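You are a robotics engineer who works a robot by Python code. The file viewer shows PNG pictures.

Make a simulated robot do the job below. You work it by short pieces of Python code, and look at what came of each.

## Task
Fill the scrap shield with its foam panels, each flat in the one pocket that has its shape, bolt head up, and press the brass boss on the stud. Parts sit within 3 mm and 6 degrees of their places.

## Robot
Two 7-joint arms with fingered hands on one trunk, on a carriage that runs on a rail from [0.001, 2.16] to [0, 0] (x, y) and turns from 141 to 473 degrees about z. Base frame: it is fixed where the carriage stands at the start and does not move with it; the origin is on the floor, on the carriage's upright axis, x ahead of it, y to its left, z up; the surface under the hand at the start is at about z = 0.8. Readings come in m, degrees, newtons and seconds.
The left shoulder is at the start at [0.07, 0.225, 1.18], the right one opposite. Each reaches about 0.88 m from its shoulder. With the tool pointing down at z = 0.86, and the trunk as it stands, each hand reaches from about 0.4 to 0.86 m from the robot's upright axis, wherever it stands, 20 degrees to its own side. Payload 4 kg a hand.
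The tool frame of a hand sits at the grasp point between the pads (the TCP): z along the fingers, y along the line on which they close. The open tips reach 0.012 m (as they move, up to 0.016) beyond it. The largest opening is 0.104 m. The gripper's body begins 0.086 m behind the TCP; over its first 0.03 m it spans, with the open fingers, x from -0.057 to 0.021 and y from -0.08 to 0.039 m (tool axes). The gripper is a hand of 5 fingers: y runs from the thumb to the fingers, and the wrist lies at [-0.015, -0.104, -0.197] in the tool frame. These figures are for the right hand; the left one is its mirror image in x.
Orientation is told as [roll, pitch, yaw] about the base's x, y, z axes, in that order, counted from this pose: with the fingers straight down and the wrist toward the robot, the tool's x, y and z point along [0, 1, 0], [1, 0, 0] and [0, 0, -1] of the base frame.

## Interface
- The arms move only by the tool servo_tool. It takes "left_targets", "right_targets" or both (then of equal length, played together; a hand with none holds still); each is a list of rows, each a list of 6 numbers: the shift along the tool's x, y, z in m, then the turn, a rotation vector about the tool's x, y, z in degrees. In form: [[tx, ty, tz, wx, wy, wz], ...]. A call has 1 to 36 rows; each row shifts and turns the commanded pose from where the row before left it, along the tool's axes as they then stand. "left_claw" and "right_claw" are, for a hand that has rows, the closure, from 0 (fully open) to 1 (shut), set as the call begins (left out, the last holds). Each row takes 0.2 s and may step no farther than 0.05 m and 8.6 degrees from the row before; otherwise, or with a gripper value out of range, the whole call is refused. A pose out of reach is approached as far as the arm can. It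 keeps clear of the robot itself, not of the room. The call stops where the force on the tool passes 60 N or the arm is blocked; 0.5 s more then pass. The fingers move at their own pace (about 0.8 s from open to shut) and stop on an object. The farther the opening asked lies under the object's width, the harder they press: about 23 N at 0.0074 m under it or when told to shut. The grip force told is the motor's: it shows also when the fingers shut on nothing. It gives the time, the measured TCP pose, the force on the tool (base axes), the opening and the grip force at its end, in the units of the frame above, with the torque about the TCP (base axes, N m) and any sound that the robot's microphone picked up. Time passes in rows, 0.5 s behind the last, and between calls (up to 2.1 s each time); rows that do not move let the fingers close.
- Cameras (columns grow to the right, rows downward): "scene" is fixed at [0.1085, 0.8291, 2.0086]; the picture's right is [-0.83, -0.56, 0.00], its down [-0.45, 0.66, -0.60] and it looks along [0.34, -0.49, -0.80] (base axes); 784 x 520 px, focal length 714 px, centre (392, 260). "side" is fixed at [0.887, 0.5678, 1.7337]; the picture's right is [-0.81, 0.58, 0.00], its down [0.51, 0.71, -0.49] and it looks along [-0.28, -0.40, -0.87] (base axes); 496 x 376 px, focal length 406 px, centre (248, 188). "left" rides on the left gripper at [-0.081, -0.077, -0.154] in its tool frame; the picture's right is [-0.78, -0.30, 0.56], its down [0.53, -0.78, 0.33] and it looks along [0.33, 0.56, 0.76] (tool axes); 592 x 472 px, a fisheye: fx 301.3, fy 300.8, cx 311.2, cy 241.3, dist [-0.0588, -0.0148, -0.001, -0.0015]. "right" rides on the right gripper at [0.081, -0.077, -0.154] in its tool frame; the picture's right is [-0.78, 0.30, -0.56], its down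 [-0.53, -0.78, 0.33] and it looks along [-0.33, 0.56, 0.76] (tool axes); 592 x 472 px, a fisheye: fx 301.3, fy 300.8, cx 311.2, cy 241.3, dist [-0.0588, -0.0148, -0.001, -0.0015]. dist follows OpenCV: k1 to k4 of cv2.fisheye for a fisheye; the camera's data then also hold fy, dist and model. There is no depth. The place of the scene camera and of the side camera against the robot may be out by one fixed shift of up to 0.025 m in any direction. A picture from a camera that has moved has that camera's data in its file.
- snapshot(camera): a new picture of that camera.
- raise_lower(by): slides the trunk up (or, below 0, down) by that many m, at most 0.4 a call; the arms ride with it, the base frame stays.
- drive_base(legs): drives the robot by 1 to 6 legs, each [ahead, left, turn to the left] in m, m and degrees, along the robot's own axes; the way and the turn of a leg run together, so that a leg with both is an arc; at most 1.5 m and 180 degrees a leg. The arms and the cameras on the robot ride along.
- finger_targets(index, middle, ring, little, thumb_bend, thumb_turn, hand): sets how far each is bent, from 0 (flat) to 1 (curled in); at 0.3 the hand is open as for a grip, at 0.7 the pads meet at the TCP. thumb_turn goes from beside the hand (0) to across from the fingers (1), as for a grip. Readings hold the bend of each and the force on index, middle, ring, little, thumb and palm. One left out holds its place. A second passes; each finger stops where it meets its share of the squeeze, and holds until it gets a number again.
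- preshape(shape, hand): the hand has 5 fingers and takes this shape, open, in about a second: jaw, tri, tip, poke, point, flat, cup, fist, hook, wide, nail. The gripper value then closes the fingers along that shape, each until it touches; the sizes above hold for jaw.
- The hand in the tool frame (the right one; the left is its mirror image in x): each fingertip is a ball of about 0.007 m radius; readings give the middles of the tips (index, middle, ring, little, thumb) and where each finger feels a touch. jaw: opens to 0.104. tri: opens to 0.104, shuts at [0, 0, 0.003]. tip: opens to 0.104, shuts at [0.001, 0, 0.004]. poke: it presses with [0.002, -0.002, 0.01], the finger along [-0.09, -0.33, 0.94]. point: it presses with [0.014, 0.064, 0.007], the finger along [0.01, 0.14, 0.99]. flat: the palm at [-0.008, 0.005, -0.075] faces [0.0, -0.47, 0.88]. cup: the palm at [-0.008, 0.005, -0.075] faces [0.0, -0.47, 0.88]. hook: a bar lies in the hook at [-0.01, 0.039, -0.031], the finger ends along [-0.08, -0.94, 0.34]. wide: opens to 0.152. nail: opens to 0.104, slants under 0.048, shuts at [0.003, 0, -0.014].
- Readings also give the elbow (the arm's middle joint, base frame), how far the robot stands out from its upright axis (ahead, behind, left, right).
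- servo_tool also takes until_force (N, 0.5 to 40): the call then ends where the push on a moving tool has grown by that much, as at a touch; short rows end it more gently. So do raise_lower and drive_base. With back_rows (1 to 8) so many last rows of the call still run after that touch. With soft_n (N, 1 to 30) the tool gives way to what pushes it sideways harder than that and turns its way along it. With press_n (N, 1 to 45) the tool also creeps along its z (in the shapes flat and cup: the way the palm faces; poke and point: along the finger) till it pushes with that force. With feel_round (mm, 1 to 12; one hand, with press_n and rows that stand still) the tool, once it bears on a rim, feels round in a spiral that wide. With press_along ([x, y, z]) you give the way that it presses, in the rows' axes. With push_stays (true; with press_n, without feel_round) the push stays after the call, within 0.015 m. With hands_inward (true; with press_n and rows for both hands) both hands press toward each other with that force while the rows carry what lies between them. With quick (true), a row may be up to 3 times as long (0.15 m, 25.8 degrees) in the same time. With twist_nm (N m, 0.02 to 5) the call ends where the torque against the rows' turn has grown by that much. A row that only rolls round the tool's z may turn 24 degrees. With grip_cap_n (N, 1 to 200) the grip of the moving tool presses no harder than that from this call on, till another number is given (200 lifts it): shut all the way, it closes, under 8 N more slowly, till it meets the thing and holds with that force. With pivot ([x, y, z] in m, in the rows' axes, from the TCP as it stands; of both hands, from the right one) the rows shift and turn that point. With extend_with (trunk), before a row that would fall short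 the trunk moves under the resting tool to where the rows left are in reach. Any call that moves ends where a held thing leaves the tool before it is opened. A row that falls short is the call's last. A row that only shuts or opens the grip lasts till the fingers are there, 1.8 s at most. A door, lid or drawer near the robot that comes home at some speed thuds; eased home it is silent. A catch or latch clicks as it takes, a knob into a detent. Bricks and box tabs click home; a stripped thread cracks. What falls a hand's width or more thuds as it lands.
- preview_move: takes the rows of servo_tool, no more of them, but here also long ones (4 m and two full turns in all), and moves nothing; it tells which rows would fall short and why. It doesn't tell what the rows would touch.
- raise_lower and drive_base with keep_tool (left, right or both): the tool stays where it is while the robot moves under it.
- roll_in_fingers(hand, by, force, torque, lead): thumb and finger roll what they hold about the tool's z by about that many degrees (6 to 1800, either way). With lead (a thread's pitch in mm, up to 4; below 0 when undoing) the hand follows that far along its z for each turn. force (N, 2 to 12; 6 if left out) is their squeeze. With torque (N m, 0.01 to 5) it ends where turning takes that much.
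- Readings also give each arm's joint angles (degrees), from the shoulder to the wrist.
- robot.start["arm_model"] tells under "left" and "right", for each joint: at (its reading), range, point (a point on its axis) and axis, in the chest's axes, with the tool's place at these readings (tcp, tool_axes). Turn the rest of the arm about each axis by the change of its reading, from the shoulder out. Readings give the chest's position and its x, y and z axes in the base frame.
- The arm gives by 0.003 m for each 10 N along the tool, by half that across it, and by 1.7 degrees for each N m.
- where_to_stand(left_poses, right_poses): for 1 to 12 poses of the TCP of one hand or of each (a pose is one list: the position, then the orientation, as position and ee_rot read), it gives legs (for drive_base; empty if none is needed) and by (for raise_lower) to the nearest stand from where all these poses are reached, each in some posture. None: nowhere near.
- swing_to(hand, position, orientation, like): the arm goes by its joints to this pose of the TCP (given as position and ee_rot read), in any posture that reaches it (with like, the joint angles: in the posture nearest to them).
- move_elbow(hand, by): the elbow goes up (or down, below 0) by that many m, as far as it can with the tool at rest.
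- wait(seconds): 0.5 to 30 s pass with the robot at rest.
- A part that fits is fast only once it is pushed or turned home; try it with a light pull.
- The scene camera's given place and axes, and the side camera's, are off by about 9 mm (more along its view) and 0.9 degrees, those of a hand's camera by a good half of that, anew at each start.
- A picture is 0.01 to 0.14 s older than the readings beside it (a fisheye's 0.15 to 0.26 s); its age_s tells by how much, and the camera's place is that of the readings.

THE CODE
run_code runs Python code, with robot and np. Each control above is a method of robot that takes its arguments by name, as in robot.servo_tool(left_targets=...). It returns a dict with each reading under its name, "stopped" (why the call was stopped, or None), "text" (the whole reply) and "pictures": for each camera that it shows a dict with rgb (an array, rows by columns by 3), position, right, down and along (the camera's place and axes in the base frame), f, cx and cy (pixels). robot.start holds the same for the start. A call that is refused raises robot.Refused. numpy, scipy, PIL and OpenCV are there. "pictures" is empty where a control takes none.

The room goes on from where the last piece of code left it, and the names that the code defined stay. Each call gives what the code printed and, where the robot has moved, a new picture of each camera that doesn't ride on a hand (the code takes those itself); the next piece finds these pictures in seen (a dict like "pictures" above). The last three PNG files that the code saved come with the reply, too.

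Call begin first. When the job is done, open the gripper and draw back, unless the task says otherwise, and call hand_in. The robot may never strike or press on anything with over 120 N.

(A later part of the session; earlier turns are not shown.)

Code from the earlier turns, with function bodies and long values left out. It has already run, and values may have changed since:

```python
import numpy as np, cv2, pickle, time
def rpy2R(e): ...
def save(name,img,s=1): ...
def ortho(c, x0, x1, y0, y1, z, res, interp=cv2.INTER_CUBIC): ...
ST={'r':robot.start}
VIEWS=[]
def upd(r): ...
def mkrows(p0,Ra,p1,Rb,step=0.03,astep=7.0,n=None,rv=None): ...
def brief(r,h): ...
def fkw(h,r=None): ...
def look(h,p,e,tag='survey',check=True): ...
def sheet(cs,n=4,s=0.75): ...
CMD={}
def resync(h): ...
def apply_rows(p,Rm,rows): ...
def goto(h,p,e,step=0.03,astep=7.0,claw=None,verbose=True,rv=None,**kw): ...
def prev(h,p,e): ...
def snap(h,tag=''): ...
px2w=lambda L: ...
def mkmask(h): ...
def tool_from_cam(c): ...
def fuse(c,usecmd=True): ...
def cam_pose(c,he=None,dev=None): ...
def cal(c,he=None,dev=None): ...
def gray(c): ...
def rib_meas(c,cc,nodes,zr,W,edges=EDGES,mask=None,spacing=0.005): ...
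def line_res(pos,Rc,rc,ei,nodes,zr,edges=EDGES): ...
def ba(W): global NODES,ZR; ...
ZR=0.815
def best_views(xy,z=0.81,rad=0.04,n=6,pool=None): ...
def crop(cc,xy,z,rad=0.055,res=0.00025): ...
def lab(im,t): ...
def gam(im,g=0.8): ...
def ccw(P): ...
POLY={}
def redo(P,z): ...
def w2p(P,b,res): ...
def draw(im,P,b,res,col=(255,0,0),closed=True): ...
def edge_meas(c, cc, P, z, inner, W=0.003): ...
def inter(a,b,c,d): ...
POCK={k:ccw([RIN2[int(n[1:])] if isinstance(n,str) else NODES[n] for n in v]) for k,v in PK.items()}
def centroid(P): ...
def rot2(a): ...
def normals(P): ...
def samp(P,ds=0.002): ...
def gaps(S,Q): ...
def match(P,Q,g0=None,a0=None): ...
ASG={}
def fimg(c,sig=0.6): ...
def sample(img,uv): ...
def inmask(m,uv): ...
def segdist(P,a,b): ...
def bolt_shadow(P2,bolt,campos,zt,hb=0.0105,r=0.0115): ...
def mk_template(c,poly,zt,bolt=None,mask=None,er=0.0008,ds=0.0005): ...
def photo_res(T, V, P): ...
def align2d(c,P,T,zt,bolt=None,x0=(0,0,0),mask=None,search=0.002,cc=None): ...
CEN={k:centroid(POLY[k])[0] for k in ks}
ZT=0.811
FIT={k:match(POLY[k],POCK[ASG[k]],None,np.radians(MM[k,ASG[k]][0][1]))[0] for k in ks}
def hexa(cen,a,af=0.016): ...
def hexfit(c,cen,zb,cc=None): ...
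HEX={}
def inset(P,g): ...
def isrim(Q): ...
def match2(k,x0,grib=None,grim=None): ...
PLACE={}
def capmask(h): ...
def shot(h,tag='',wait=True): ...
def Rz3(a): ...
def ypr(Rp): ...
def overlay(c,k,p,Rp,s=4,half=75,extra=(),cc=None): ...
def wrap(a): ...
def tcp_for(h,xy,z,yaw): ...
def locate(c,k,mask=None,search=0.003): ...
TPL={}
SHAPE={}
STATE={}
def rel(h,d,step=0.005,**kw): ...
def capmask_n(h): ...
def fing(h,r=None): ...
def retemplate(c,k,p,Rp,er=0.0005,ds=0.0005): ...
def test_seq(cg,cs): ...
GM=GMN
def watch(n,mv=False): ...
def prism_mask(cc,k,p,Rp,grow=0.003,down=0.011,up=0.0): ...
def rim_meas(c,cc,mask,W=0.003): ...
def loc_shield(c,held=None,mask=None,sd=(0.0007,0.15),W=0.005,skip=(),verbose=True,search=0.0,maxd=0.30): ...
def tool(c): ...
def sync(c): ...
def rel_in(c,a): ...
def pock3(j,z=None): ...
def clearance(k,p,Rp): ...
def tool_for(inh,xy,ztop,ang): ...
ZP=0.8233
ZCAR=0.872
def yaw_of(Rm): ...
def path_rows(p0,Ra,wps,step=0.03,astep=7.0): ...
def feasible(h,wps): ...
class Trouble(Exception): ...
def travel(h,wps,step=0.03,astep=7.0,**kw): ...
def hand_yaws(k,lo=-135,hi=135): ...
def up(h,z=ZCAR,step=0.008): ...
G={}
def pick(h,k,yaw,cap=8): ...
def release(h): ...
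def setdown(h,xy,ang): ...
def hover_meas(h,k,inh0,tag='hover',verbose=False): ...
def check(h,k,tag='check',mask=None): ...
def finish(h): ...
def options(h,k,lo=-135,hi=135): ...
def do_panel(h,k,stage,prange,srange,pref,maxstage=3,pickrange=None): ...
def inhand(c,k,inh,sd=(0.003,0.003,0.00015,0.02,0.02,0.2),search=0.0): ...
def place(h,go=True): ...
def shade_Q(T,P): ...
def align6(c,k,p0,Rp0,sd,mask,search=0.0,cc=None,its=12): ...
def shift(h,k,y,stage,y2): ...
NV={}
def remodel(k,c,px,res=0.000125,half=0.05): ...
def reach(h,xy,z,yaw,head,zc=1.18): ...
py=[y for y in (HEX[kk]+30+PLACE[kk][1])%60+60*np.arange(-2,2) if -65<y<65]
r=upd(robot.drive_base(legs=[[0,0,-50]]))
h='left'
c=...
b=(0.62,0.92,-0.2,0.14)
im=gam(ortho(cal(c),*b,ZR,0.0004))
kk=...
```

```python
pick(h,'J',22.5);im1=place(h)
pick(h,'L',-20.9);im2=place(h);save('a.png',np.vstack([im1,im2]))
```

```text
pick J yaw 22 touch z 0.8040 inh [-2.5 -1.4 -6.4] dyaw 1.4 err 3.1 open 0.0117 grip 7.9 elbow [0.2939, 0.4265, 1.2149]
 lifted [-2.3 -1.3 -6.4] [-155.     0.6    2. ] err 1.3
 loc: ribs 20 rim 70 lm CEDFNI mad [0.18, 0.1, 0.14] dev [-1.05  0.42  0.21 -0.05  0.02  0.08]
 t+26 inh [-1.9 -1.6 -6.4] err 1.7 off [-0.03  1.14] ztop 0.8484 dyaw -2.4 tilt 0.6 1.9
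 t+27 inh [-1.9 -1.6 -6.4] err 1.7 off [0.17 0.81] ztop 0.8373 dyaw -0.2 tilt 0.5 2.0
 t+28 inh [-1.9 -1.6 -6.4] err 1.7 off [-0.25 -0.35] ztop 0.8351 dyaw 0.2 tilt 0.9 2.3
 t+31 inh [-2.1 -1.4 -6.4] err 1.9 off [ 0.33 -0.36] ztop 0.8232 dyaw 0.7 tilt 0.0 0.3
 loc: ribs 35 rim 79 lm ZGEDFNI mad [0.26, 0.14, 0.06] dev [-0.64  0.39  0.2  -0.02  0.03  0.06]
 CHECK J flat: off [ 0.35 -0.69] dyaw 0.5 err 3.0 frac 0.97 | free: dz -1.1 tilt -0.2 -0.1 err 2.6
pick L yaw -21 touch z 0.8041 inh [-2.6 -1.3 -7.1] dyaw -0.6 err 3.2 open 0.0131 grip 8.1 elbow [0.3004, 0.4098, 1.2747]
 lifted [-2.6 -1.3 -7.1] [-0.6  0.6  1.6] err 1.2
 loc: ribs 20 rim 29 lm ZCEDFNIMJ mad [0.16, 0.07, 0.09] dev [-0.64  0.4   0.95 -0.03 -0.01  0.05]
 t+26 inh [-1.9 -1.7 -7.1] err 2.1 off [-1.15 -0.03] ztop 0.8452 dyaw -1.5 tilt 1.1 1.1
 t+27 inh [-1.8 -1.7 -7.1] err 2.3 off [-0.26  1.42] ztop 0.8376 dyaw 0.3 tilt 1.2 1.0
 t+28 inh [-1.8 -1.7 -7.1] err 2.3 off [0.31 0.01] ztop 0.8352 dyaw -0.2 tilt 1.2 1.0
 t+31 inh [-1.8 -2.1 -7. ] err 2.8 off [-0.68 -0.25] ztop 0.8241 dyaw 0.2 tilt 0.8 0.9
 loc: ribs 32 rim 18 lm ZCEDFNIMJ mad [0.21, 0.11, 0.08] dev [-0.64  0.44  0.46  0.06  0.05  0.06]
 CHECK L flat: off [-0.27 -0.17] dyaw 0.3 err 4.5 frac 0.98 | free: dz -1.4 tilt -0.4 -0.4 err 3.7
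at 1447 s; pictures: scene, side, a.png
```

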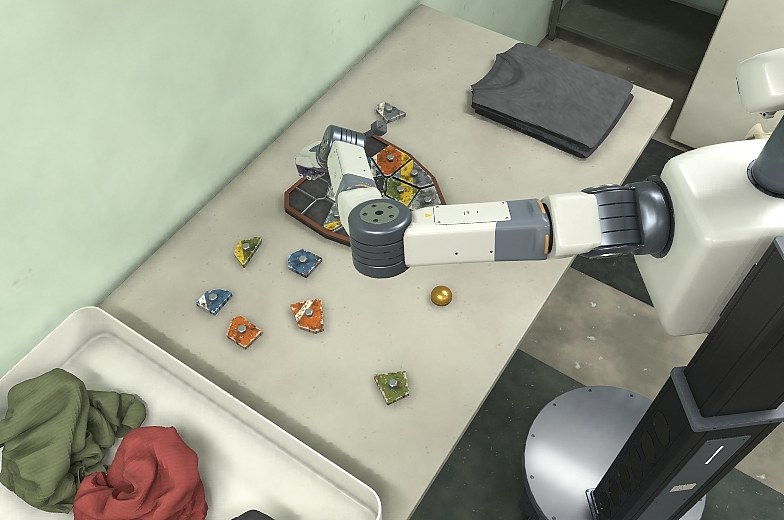

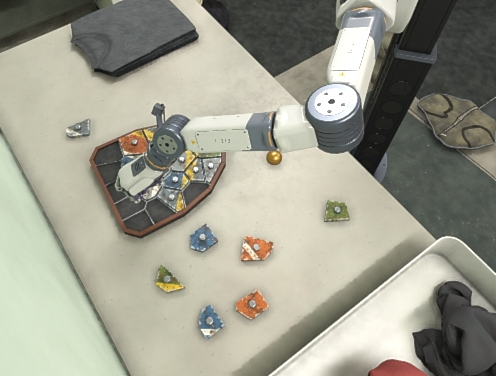

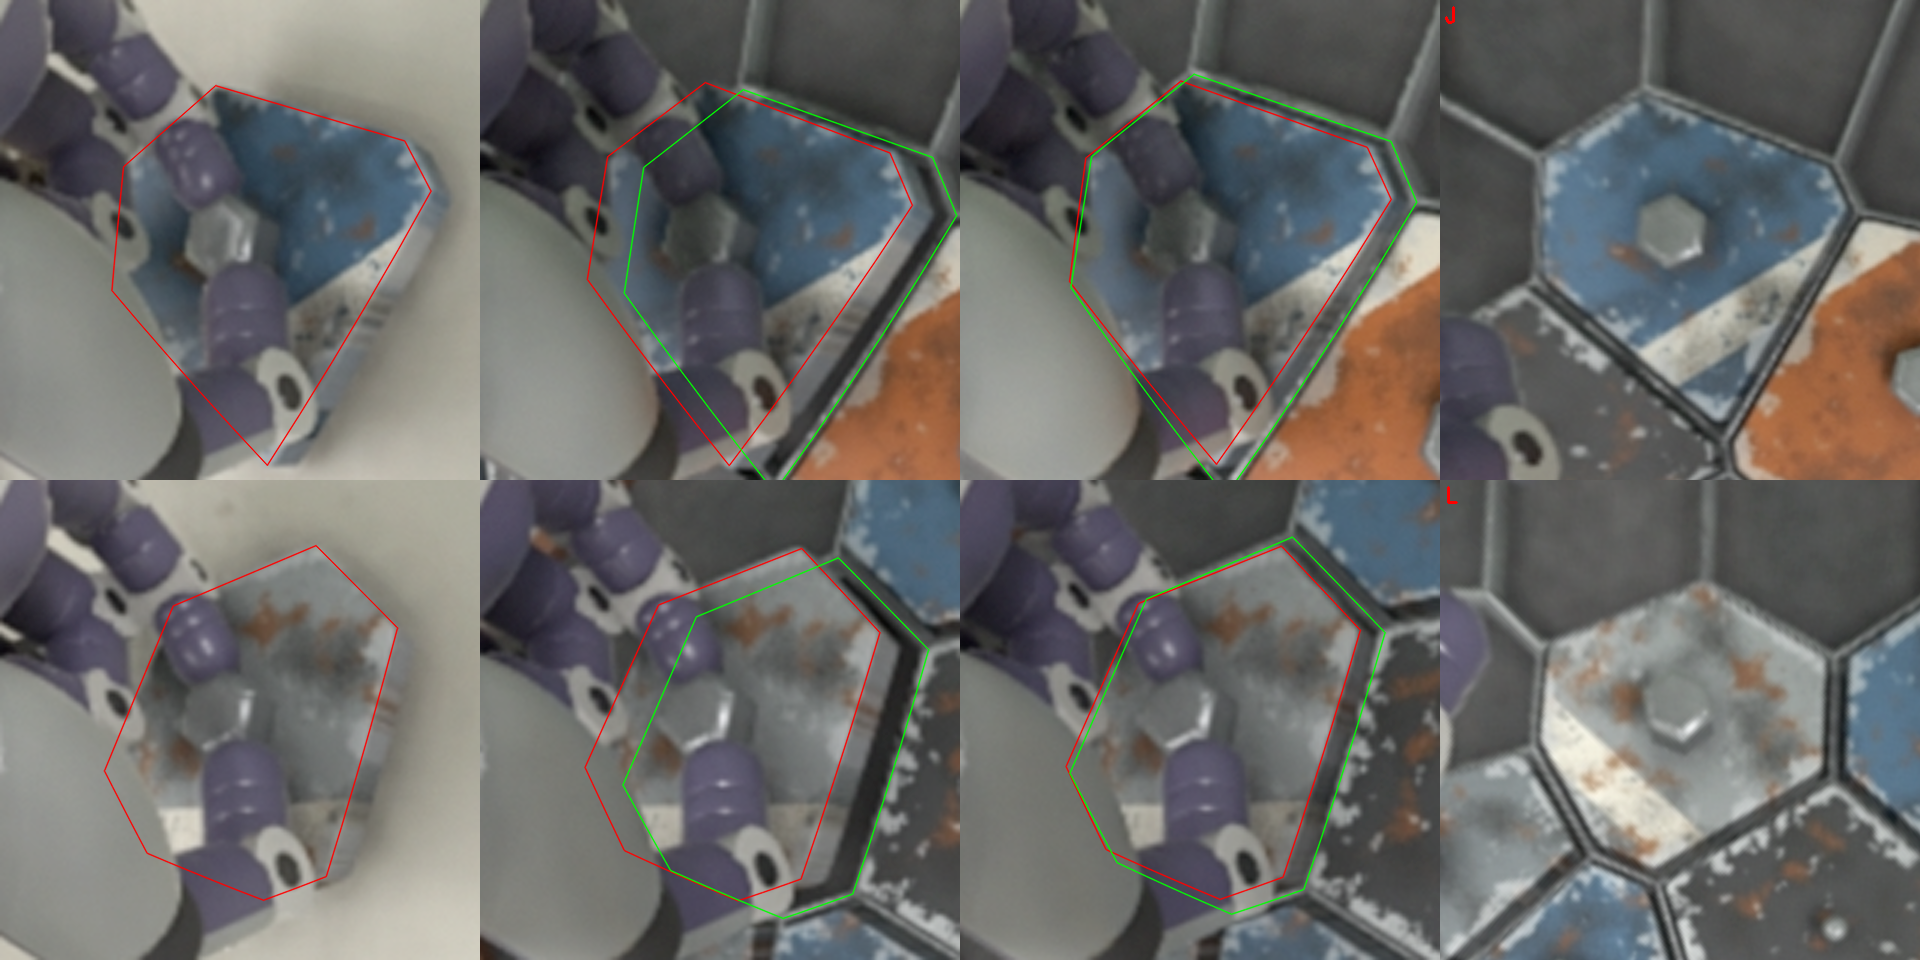

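```python
im1=do_panel(h,'K',(0.58,0.25),(-50,35),(-100,85),0);save('a.png',im1)
im2=do_panel(h,'O',(0.58,0.25),(-50,35),(-100,80),-10);save('a.png',np.vstack([im1,im2]))
```

```text
K [(-97.8, -160.8, False), (-37.8, -100.8, False), (22.2, -40.8, True), (82.2, 19.2, True)]
pick K yaw 82 touch z 0.8048 inh [-4.4 -0.9 -6.2] dyaw 3.6 err 3.3 open 0.0124 grip 8.1 elbow [0.366, 0.3806, 1.2897]
 lifted [-4.1 -1.3 -6.3] [ 1.1 -1.1  0.2] err 1.3
 loc: ribs 12 rim 12 lm ZCFJL mad [0.38, 0.11, 0.1] dev [-0.7   0.14  0.66  0.   -0.01  0.17]
 t+26 inh [-4.5 -1.3 -6.2] err 2.4 off [-1.06 -0.48] ztop 0.8457 dyaw 2.7 tilt -0.2 1.8
 t+27 inh [-4.4 -1.3 -6.2] err 2.7 off [0.48 0.31] ztop 0.8374 dyaw 0.3 tilt 0.2 2.4
 t+28 inh [-4.4 -1.3 -6.2] err 2.5 off [0.41 0.08] ztop 0.8349 dyaw -0.3 tilt 0.2 2.4
 t+31 inh [-4.2 -0.8 -6.3] err 2.4 off [0.81 0.31] ztop 0.8260 dyaw -0.1 tilt -2.6 1.2
 t+34 inh [-4.4 -0.3 -6.3] err 2.4 off [0.68 0.44] ztop 0.8256 dyaw -0.0 tilt -2.8 1.6
  not seated, lifting
 t+36 inh [-4.8 -1.2 -6.2] err 2.5 off [ 0.02 -1.2 ] ztop 0.8362 dyaw -0.6 tilt -1.6 0.4
 t+37 inh [-4.8 -1.2 -6.2] err 2.6 off [0.7  1.03] ztop 0.8357 dyaw 0.2 tilt -1.6 0.4
 t+38 inh [-5.  -0.9 -6.3] err 2.8 off [-0.26 -0.43] ztop 0.8345 dyaw 4.0 tilt -2.6 2.7
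 t+39 inh [-5.  -0.9 -6.3] err 2.7 off [ 0.25 -0.37] ztop 0.8359 dyaw 0.1 tilt -2.4 2.8
 t+42 inh [-4.7 -1.  -6.2] err 2.7 off [0.1  0.42] ztop 0.8296 dyaw -2.3 tilt 0.9 0.7
  not seated, lifting
 t+43 inh [-4.7 -1.  -6.3] err 2.6 off [-0.17  0.16] ztop 0.8343 dyaw -1.9 tilt -0.4 1.6
 t+44 inh [-4.7 -1.  -6.3] err 2.7 off [-0.23  0.22] ztop 0.8351 dyaw -0.3 tilt -0.5 1.5
 t+48 inh [-4.8 -1.1 -6.2] err 2.6 off [0.13 0.16] ztop 0.8233 dyaw -0.2 tilt 0.1 0.8
 loc: ribs 0 rim 60 lm ZCFMJL mad [None, 0.1, 0.04] dev [-0.5   0.8   0.6   0.   -0.08  0.25]
 CHECK K flat: off [ 0.5  -0.29] dyaw -0.4 err 4.2 frac 0.96 | free: dz -2.5 tilt 0.2 -0.6 err 3.0
O [(-41.4, 166.9, False), (18.6, -133.1, False), (78.6, -73.1, True)]
 stage 78.6 -70.0
pick O yaw 79 touch z 0.8048 inh [-3.4 -1.1 -6.9] dyaw 0.1 err 3.7 open 0.0133 grip 8.3 elbow [0.4481, 0.3386, 1.2348]
 lifted [-3.4 -1.1 -6.8] [ 0.6 -1.8  1.3] err 1.5
set down O z 0.8046 [0.5817 0.2486] -150.3 err 3.2
O [(-71.7, -73.1, True), (-11.7, -13.1, True), (48.3, 46.9, True)]
pick O yaw -12 touch z 0.8043 inh [-3.4 -1.2 -6.7] dyaw 0.2 err 3.5 open 0.0122 grip 7.9 elbow [0.3264, 0.4026, 1.2592]
 lifted [-3.5 -1.3 -6.6] [-149.7    1.6    2.4] err 1.5
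 loc: ribs 1 rim 1 lm ZFJL mad [0.72, 0.12, 0.06] dev [-0.95  0.69  0.78  0.09  0.04  0.14]
 t+26 inh [-2.9 -0.9 -6.7] err 2.3 off [-0.71  0.96] ztop 0.8478 dyaw -2.5 tilt 1.4 0.8
 t+27 inh [-2.9 -1.  -6.7] err 2.3 off [-0.56 -0.41] ztop 0.8371 dyaw -0.2 tilt 1.3 1.6
 t+28 inh [-2.9 -1.  -6.7] err 2.2 off [0.58 0.56] ztop 0.8350 dyaw 0.3 tilt 1.2 1.5
 t+29 inh [-2.9 -1.  -6.7] err 2.4 off [-0.52 -0.4 ] ztop 0.8348 dyaw -0.2 tilt 1.6 1.2
 t+32 inh [-3.  -0.9 -6.7] err 2.6 off [-0.23 -0.54] ztop 0.8236 dyaw 0.3 tilt 0.4 0.3
 loc: ribs 0 rim 31 lm ZFNJLK mad [None, 0.15, 0.08] dev [-0.06  1.39  0.88  0.15 -0.03  0.17]
 CHECK O flat: off [-0.48 -0.69] dyaw 0.4 err 4.9 frac 0.97 | free: dz -1.3 tilt -0.9 -0.2 err 4.0
at 1595 s; pictures: scene, side, a.png
```

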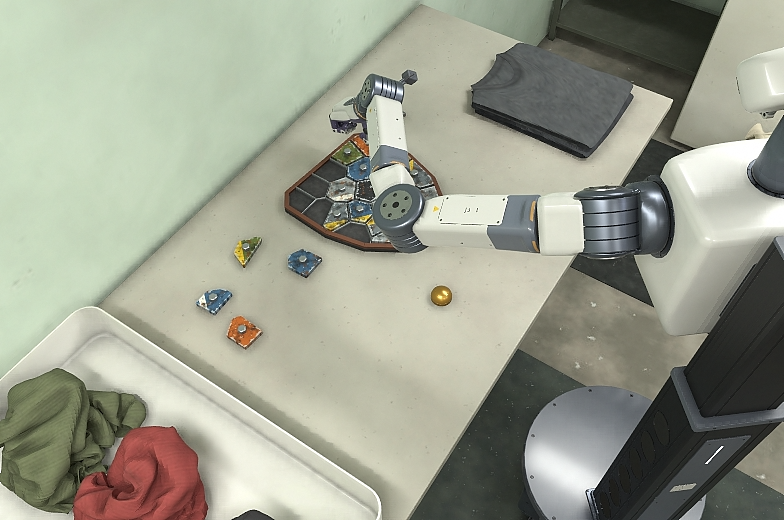

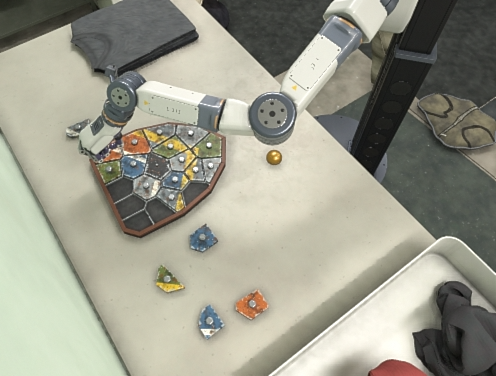

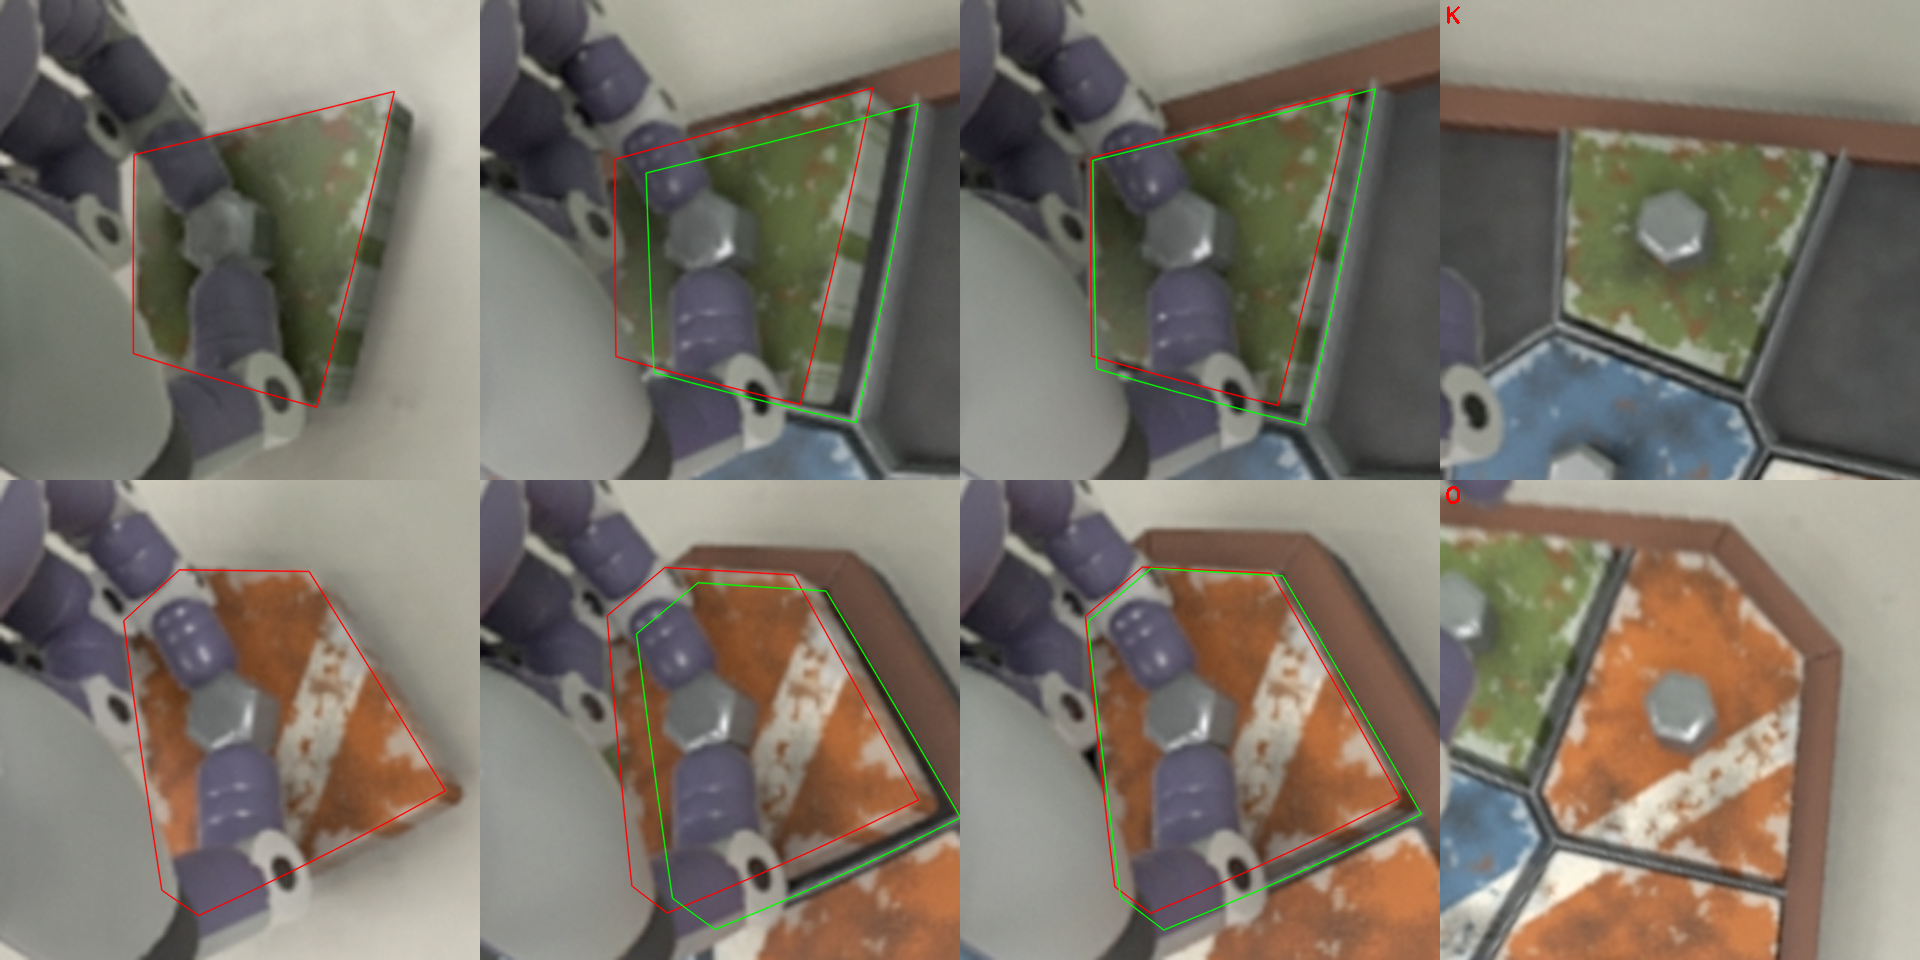

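```python
im1=do_panel(h,'Q',(0.58,0.25),(-45,35),(-95,80),-5);save('a.png',im1)
im2=do_panel(h,'P',(0.58,0.25),(-45,35),(-95,80),-5);save('a.png',np.vstack([im1,im2]))
```

```text
Q [(-57.9, 117.2, False), (2.1, 177.2, False), (62.1, -122.8, False)]
 stage -57.9 43.0
pick Q yaw -58 touch z 0.8042 inh [-1.8 -1.8 -6.3] dyaw 0.7 err 3.4 open 0.0121 grip 8.7 elbow [0.454, 0.3344, 1.1904]
 lifted [-1.8 -1.6 -6.2] [1.1 1.7 1.3] err 1.1
set down Q z 0.8054 [0.5794 0.251 ] 97.2 err 4.4
Q [(-80.7, -2.8, True), (-20.7, 57.2, True), (39.3, 117.2, False)]
pick Q yaw -81 touch z 0.8051 inh [-2.  -1.  -6.4] dyaw 0.3 err 3.5 open 0.0127 grip 8.0 elbow [0.4202, 0.345, 1.2793]
 lifted [-2.  -0.9 -6.4] [97.7  1.6 -0.3] err 1.1
 loc: ribs 6 rim 42 lm ZFMJLKO mad [0.07, 0.05, 0.05] dev [-0.53  0.85  0.77  0.02 -0.01  0.15]
 t+26 inh [-2.5 -1.6 -6.4] err 1.7 off [-2.84 -0.31] ztop 0.8449 dyaw -0.4 tilt 0.1 1.1
 t+27 inh [-2.2 -1.5 -6.4] err 1.5 off [ 0.45 -0.68] ztop 0.8374 dyaw -1.9 tilt -0.2 1.0
 t+28 inh [-2.2 -1.5 -6.4] err 1.6 off [0.82 0.21] ztop 0.8353 dyaw -0.3 tilt 0.2 0.7
 t+29 inh [-2.2 -1.6 -6.4] err 1.8 off [-0.84 -0.16] ztop 0.8352 dyaw 0.4 tilt 0.2 1.3
 t+30 inh [-2.2 -1.5 -6.4] err 1.8 off [0.01 0.43] ztop 0.8350 dyaw -0.2 tilt -0.2 1.0
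['left hand out of reach, approached as far as the arm can: row 5 (row 5: joint 1 at its end (1 is at the shoulder); short by 0.003 m and 0.0 degrees)']
 t+32 inh [-2.2 -1.6 -6.4] err 1.7 off [0.88 0.96] ztop 0.8316 dyaw -0.2 tilt -0.3 1.0
['left hand out of reach, approached as far as the arm can: row 4 (row 4: joint 1 at its end (1 is at the shoulder); short by 0.004 m and 0.0 degrees)']
 t+34 inh [-2.2 -1.5 -6.4] err 1.7 off [2.03 1.43] ztop 0.8324 dyaw -0.2 tilt -0.3 0.4
  not seated, lifting
 t+36 inh [-2.2 -1.6 -6.4] err 1.7 off [2.01 1.58] ztop 0.8366 dyaw -0.1 tilt -0.1 0.8
 t+37 inh [-2.2 -1.5 -6.4] err 1.5 off [0.34 0.18] ztop 0.8358 dyaw -0.0 tilt -0.3 0.7
['left hand out of reach, approached as far as the arm can: row 5 (row 5: joint 1 at its end (1 is at the shoulder); short by 0.003 m and 0.0 degrees)']
 t+39 inh [-2.3 -1.4 -6.4] err 1.7 off [ 0.75 -0.04] ztop 0.8317 dyaw 1.8 tilt -0.3 0.4
  not seated, lifting
 t+40 inh [-2.4 -1.3 -6.5] err 1.5 off [ 0.97 -0.11] ztop 0.8350 dyaw 3.8 tilt -0.7 -0.3
 t+41 inh [-2.4 -1.3 -6.5] err 1.4 off [-0.68  0.18] ztop 0.8357 dyaw 0.2 tilt -0.9 -0.6
['left hand out of reach, approached as far as the arm can: row 7 (row 7: joint 1 at its end (1 is at the shoulder); short by 0.004 m and 0.0 degrees)']
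 t+43 inh [-2.2 -1.4 -6.4] err 1.9 off [1.18 0.74] ztop 0.8308 dyaw 0.4 tilt -1.7 0.6
['left hand out of reach, approached as far as the arm can: row 4 (row 4: joint 1 at its end (1 is at the shoulder); short by 0.003 m and 0.0 degrees)']
 t+45 inh [-1.9 -1.4 -6.4] err 1.6 off [0.32 1.3 ] ztop 0.8294 dyaw -1.8 tilt 0.7 -0.4
  not seated, lifting
 t+46 inh [-1.9 -1.2 -6.4] err 1.4 off [0.42 1.17] ztop 0.8352 dyaw -2.0 tilt -0.6 -0.2
Traceback (most recent call last):
  File "code58", line 2, in <module>
    im1=do_panel(h,'Q',(0.58,0.25),(-45,35),(-95,80),-5);save('a.png',im1)
  File "code39", line 8, in do_panel
    y=min(d,key=lambda a:abs(a[1]-pref))[0];pick(h,k,y);return place(h)
                                                               ~~~~~^^^
  File "code42", line 28, in place
    save('a.png',np.hstack(G[h]['ims']));raise Trouble('not seated')
                                         ^^^^^^^^^^^^^^^^^^^^^^^^^^^
Trouble: not seated
at 1684 s; pictures: scene, side, a.png
```

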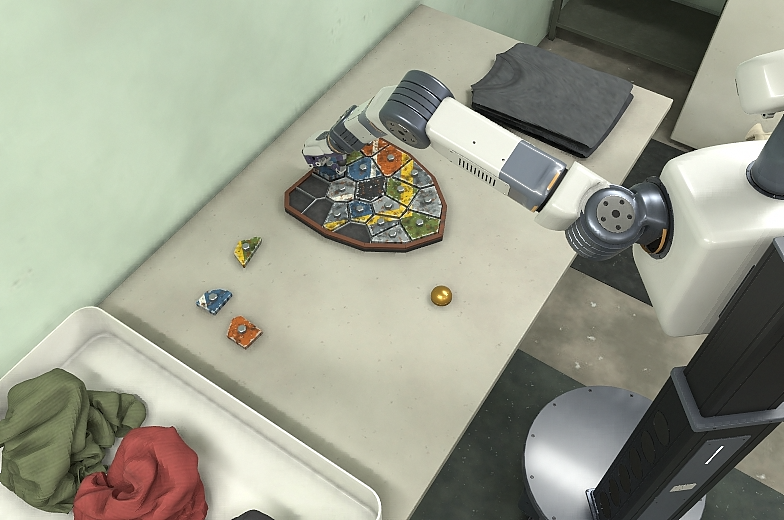

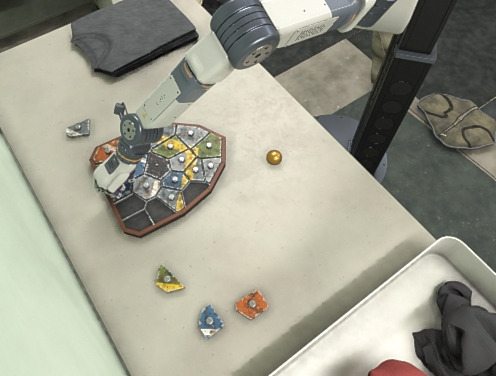

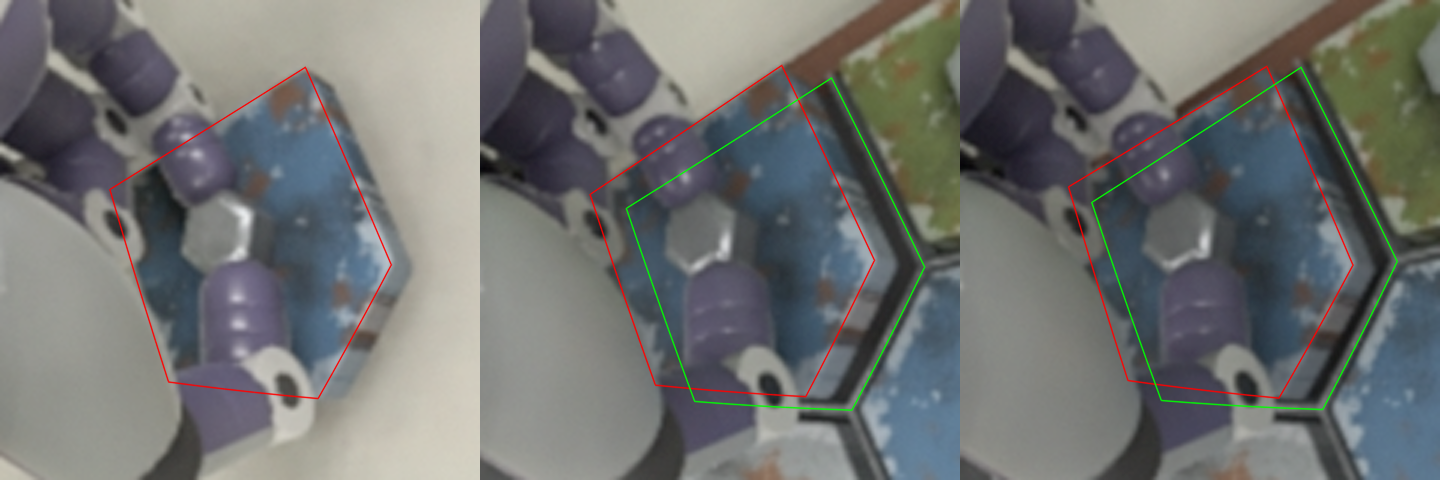

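```python
up(h,0.88);r=ST['r'];print(r['left_joint angles'],r['left_elbow'],r['chest position'],r['trunk travel left (down, up)'],fing(h))
print([ (v['id'],v['q']) for v in VIEWS if v['tag']=='check' and v['hand']=='left'])
```

```text
[-56.2, 127.9, 3.0, 72.6, 89.5, -22.0, 71.6] [0.5411, 0.1275, 1.2775] [-0.0005, -0.0003, 1.1779] [-0.671, 0.269] (0.0122, 8.1, [7.7, 8.0], [[-0.0035, 0.0126, -0.0148], [-0.0016, -0.015, -0.0151]], [[-0.0018, 0.0088, -0.0124], [-0.0005, -0.0106, -0.0149]])
[(203, [77.5, 0.2, -91.5, 53.9, 52.6, -54.7, 50.2]), (212, [73.3, 15.3, -86.5, 77.4, 38.1, -91.9, 99.6]), (221, [81.1, 16.5, -96.4, 50.5, 66.3, -46.6, 39.7]), (257, [75.3, 70.8, -93.0, 87.1, 48.2, -79.0, 104.2]), (266, [30.4, 87.4, -49.4, 84.3, 64.2, -39.9, 42.4]), (284, [55.2, 64.3, -60.3, 71.3, 41.0, -71.1, 76.4]), (300, [44.4, 58.1, -39.3, 70.6, 40.2, -63.5, 46.0])]
at 1686 s; pictures: scene, side
```

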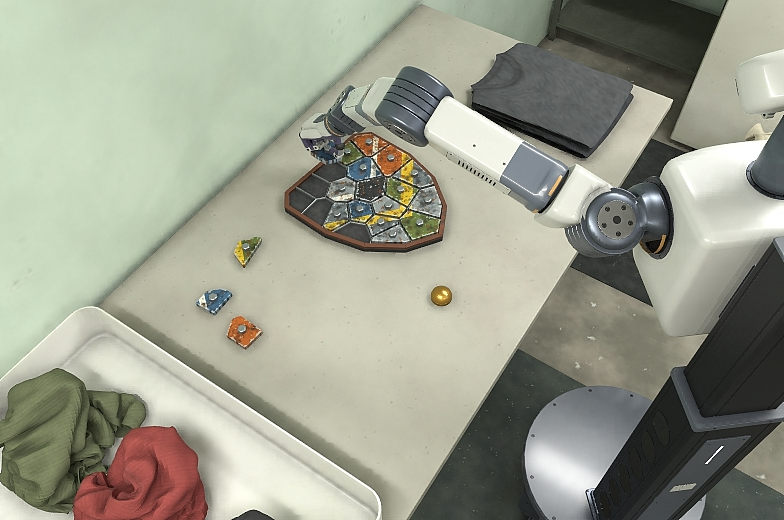

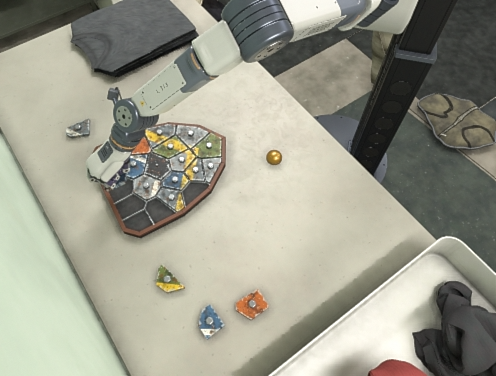

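```python
r=upd(robot.move_elbow(hand='left',by=-0.16));print(r['text'].split('\n')[-1]);brief(r,h);print(r['left_joint angles'],r['left_elbow'])
c=shot(h,'held');sync(c);p,Rm=CMD[h];print(feasible(h,[([p[0],p[1],0.81],Rm)]))
```

```text
chest axes: [[0.6503, -0.7596, -0.0001], [0.7596, 0.6503, 0.0002], [-0.0001, -0.0002, 1.0]]
left t=1687.2 pos [ 0.8581 -0.0236  0.8793] rot [-0.1, 0.0, -4.8] F [-0.2, -0.5, -0.4] open 0.0122 grip 8.4 stopped None
[-66.6, 112.8, 35.0, 72.6, 71.8, -38.6, 66.5] [0.5412, 0.1894, 1.2228]
(False, 'left hand would fall short: row 1 (row 1: joint 1 at its end (1 is at the shoulder); short by 0.016 m and 0.0 degrees; another posture of the arm reaches the last pose; with extend_with the robot looks for a place from which the rows are in reach)')
at 1688 s; pictures: scene, side
```

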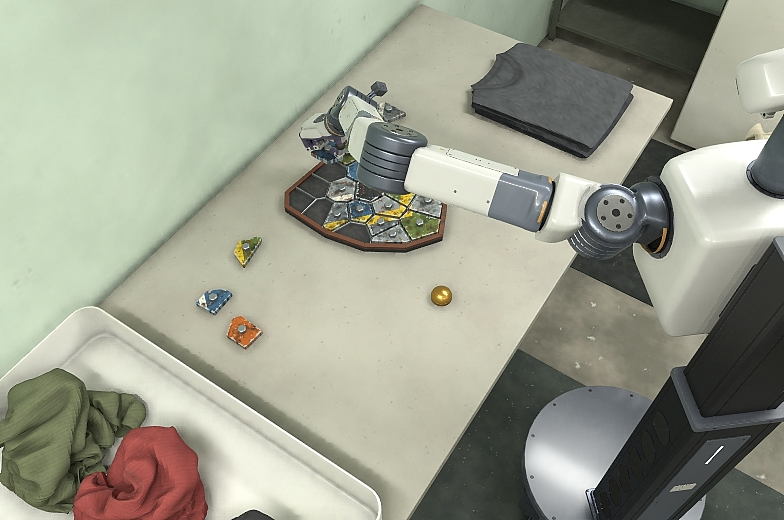

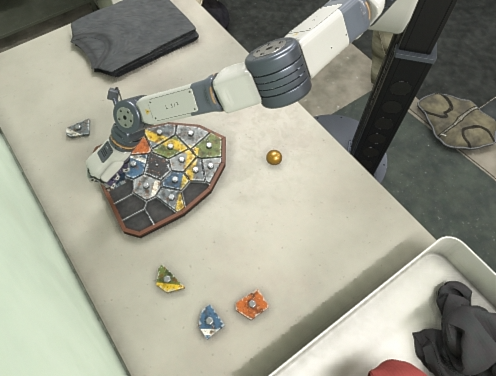

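```python
p,Rm=CMD[h]
print(feasible(h,[([0.66,0.25,0.88],-3),([0.66,0.25,0.80],-3)]))
print(feasible(h,[([0.58,0.25,0.88],-3),([0.58,0.25,0.80],-3)]))
print(feasible(h,[([0.60,0.33,0.88],-3),([0.60,0.33,0.80],-3)]))
```

```text
(True, 'every row is in reach')
(True, 'every row is in reach')
(True, 'every row is in reach')
at 1688 s; pictures: scene, side
```

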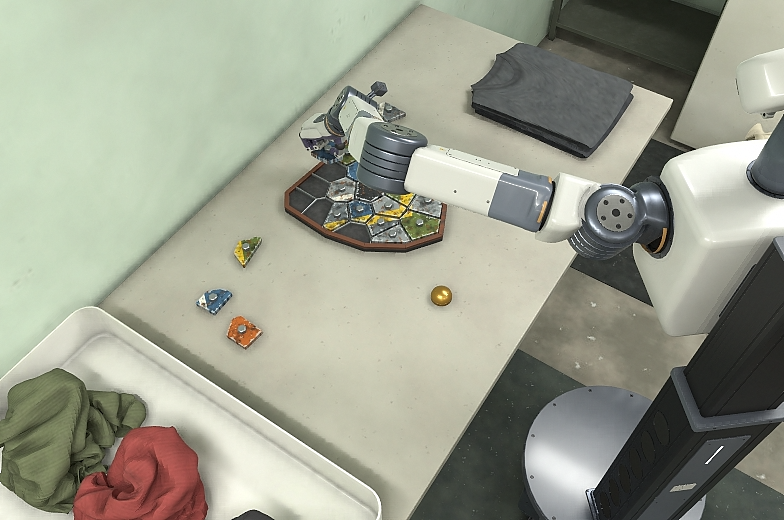

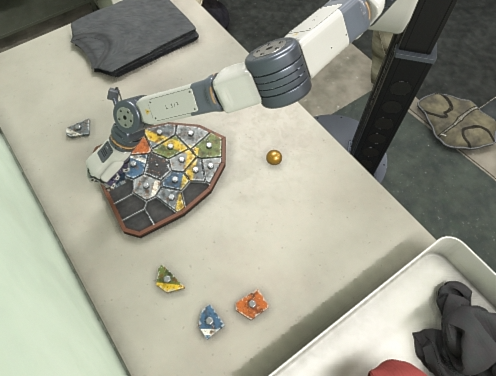

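```python
setdown(h,(0.64,0.21),PLACE['Q'][1])
travel(h,[([0.64,0.15,1.0],-3)]);r=ST['r'];print(r['left_joint angles'],r['left_elbow'])
if r['left_joint angles'][1]>90 or r['left_joint angles'][0]<0:
    r=upd(robot.swing_to(hand='left',position=[0.68,0.10,1.0],orientation=[0,0,-3],like=[35,55,-25,100,40,-85,50]));brief(r,h);print(r['left_joint angles'],r['left_elbow'])
c=shot(h,'x');sync(c)
```

```text
set down Q z 0.8041 [0.6412 0.2105] 174.8 err 3.7
[-44.9, 52.7, 71.5, 127.5, 53.0, -93.1, 40.4] [0.344, 0.3743, 1.0365]
left t=1707.2 pos [0.6797 0.1    0.9999] rot [0.1, 0.0, -2.8] F [-0.2, 0.3, -0.2] open 0.0259 grip 0.0 stopped None
[58.7, 114.3, -65.8, 120.7, 64.1, -61.1, 66.9] [0.3906, 0.3746, 1.249]
at 1708 s; pictures: scene, side
```

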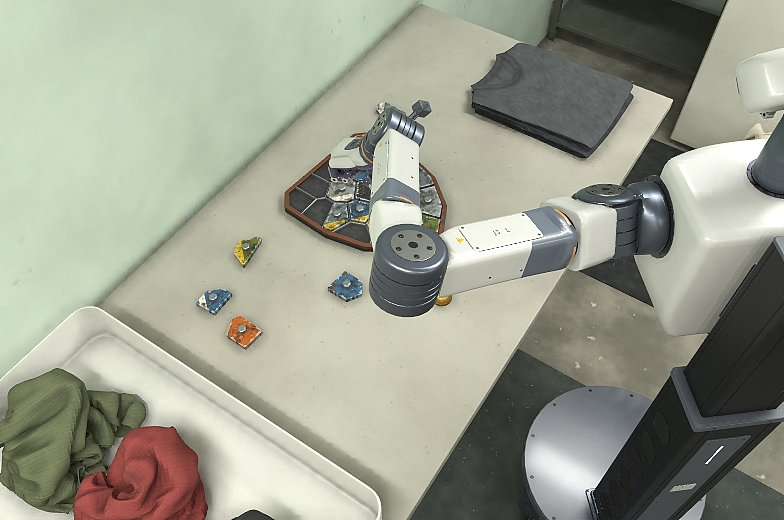

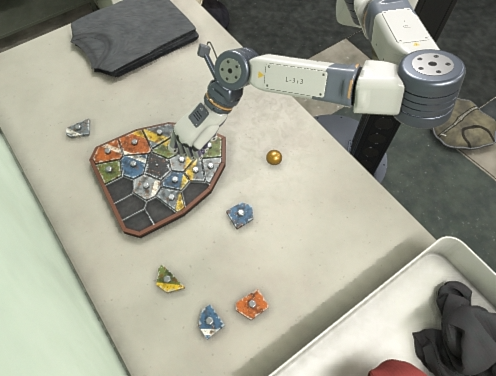

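```python
def elbow_to(h,z):
    d=z-ST['r'][h+'_elbow'][2]
    if abs(d)>0.02:
        r=upd(robot.move_elbow(hand=h,by=float(d)));print(' elbow',r[h+'_elbow'],r[h+'_joint angles']);c=shot(h,'x');sync(c)
elbow_to(h,1.10)
place_old=place
def place(h):
    k=G[h]['k'];inh=G[h]['inh'];xy,ang=PLACE[k]
    p,Rt=tool_for(inh,xy,ZCAR+0.007,ang);r=travel(h,[(p,Rt)],step=0.025,astep=6);print(' over pocket',r[h+'_joint angles'],r[h+'_elbow'])
    rows=mkrows(p,Rt,np.r_[p[:2],0.808],Rt,0.003);t=robot.preview_move(**{h+'_targets':rows})['text']
    if not t.startswith('every row'): raise Trouble(t)
    p,Rt=tool_for(inh,xy,0.846,ang);travel(h,[(p,Rt)],step=0.012)
    dt=ST['r']['time']-G[h]['t']
    if dt<25: upd(robot.wait(seconds=max(0.5,25-dt)))
    return place_old(h,go=False)
im1=do_panel(h,'Q',(0.64,0.21),(-45,35),(-95,80),-5);save('a.png',im1)
```

```text
elbow [0.3997, 0.372, 1.1003] [126.4, 113.7, -111.6, 120.8, 54.2, -85.2, 52.1]
Q [(-63.1, -62.8, True), (-3.1, -2.8, True), (56.9, 57.2, True)]
pick Q yaw -3 touch z 0.8038 inh [-2.3 -2.5 -6.4] dyaw 0.7 err 3.7 open 0.0122 grip 7.8 elbow [0.2853, 0.413, 1.0791]
 lifted [-2.  -2.6 -6.3] [174.3   0.7   1.8] err 1.2
 over pocket [99.6, 71.4, -122.4, 73.0, 64.4, -46.9, 65.8] [0.5381, 0.2062, 1.1846]
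 loc: ribs 6 rim 43 lm ZFMJLKO mad [0.09, 0.06, 0.06] dev [-0.54  0.66  1.08  0.01  0.01  0.21]
 t+26 inh [-2.6 -2.7 -6.4] err 1.5 off [-1.63 -0.25] ztop 0.8491 dyaw -0.2 tilt -0.8 1.4
 t+27 inh [-2.3 -2.7 -6.4] err 1.7 off [-0.23 -0.23] ztop 0.8365 dyaw -1.3 tilt -0.1 1.1
 t+28 inh [-2.4 -2.7 -6.3] err 1.5 off [ 0.2  -0.63] ztop 0.8357 dyaw -0.3 tilt -0.8 0.3
 t+31 inh [-2.4 -2.8 -6.3] err 1.8 off [-0.12  1.09] ztop 0.8232 dyaw 0.3 tilt 0.0 0.4
 loc: ribs 0 rim 50 lm ZCDFMJLKO mad [None, 0.05, 0.07] dev [-0.51  1.19  0.65  0.04 -0.01  0.15]
 CHECK Q flat: off [1.19 0.83] dyaw 0.2 err 3.3 frac 0.96 | free: dz -1.1 tilt 0.1 -0.2 err 3.1
at 1758 s; pictures: scene, side, a.png
```

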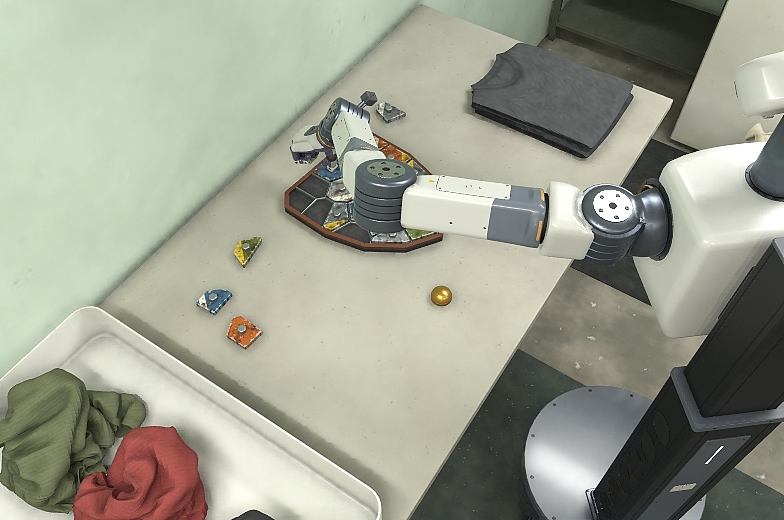

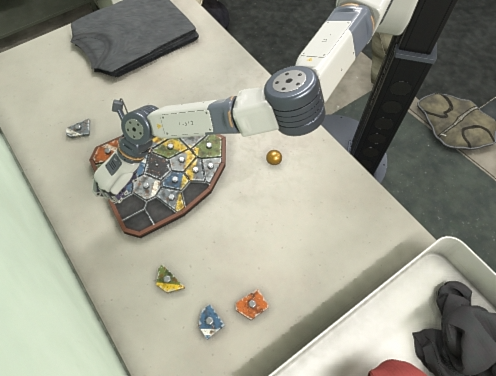

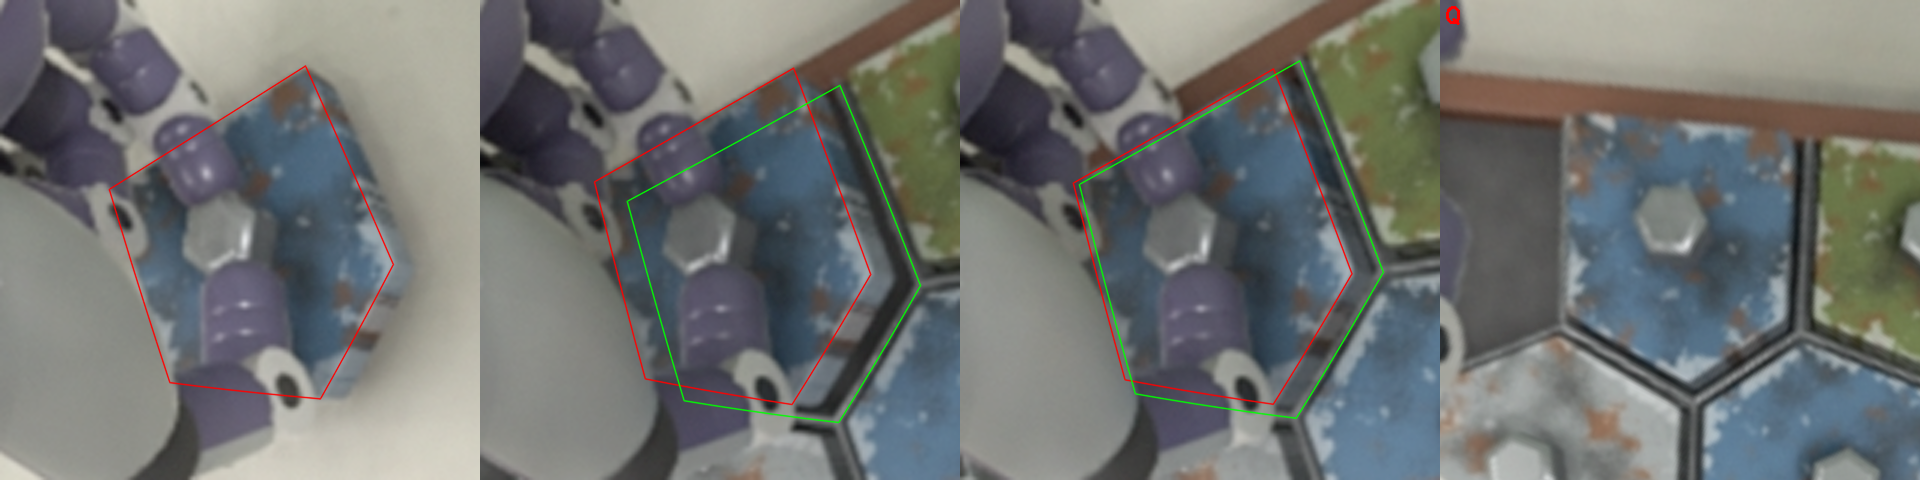

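```python
im1=do_panel(h,'P',(0.64,0.21),(-45,35),(-95,80),-5);save('a.png',im1)
```

```text
P [(-29.2, 150.9, False), (30.8, -149.1, False)]
 stage 30.8 -95.0
pick P yaw 31 touch z 0.8048 inh [-3.1 -1.6 -6.8] dyaw 1.3 err 3.5 open 0.0137 grip 8.2 elbow [0.36, 0.3975, 1.1303]
 lifted [-3.1 -1.6 -6.8] [1.6 0.2 1.5] err 1.6
set down P z 0.8042 [0.6392 0.2087] -126.0 err 3.2
P [(-35.1, -89.1, False), (24.9, -29.1, True)]
pick P yaw 25 touch z 0.8039 inh [-2.6 -0.7 -6.8] dyaw 0.1 err 3.4 open 0.0128 grip 8.1 elbow [0.328, 0.4014, 1.0879]
 lifted [-2.3 -0.7 -6.8] [-126.6   -0.2    1.2] err 1.2
 over pocket [106.4, 79.8, -130.6, 68.1, 95.9, -31.6, 10.1] [0.5172, 0.249, 1.1818]
 loc: ribs 4 rim 46 lm ZCEFMJLKOQ mad [0.11, 0.06, 0.09] dev [-1.14  0.63  0.35  0.13  0.03  0.17]
 t+26 inh [-3.1 -1.4 -6.7] err 1.8 off [-1.07  0.66] ztop 0.8484 dyaw 1.6 tilt 0.0 0.6
 t+27 inh [-3.1 -1.4 -6.7] err 1.8 off [ 0.01 -0.15] ztop 0.8368 dyaw 0.3 tilt 0.3 0.8
 t+28 inh [-3.1 -1.4 -6.7] err 1.7 off [-0.05 -0.11] ztop 0.8357 dyaw -0.2 tilt 0.3 0.7
 t+31 inh [-3.  -1.2 -6.8] err 2.0 off [0.26 0.4 ] ztop 0.8257 dyaw -1.0 tilt 0.1 1.8
 t+33 inh [-2.8 -1.1 -6.8] err 2.1 off [0.29 0.  ] ztop 0.8228 dyaw 0.0 tilt 0.2 0.6
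 loc: ribs 9 rim 63 lm ZCFMJLKOQ mad [0.14, 0.07, 0.1] dev [-0.62  1.23  0.86  0.07  0.08  0.15]
 CHECK P flat: off [ 0.29 -0.01] dyaw 0.3 err 4.5 frac 0.95 | free: dz -1.8 tilt -0.6 -0.2 err 3.8
at 1841 s; pictures: scene, side, a.png
```

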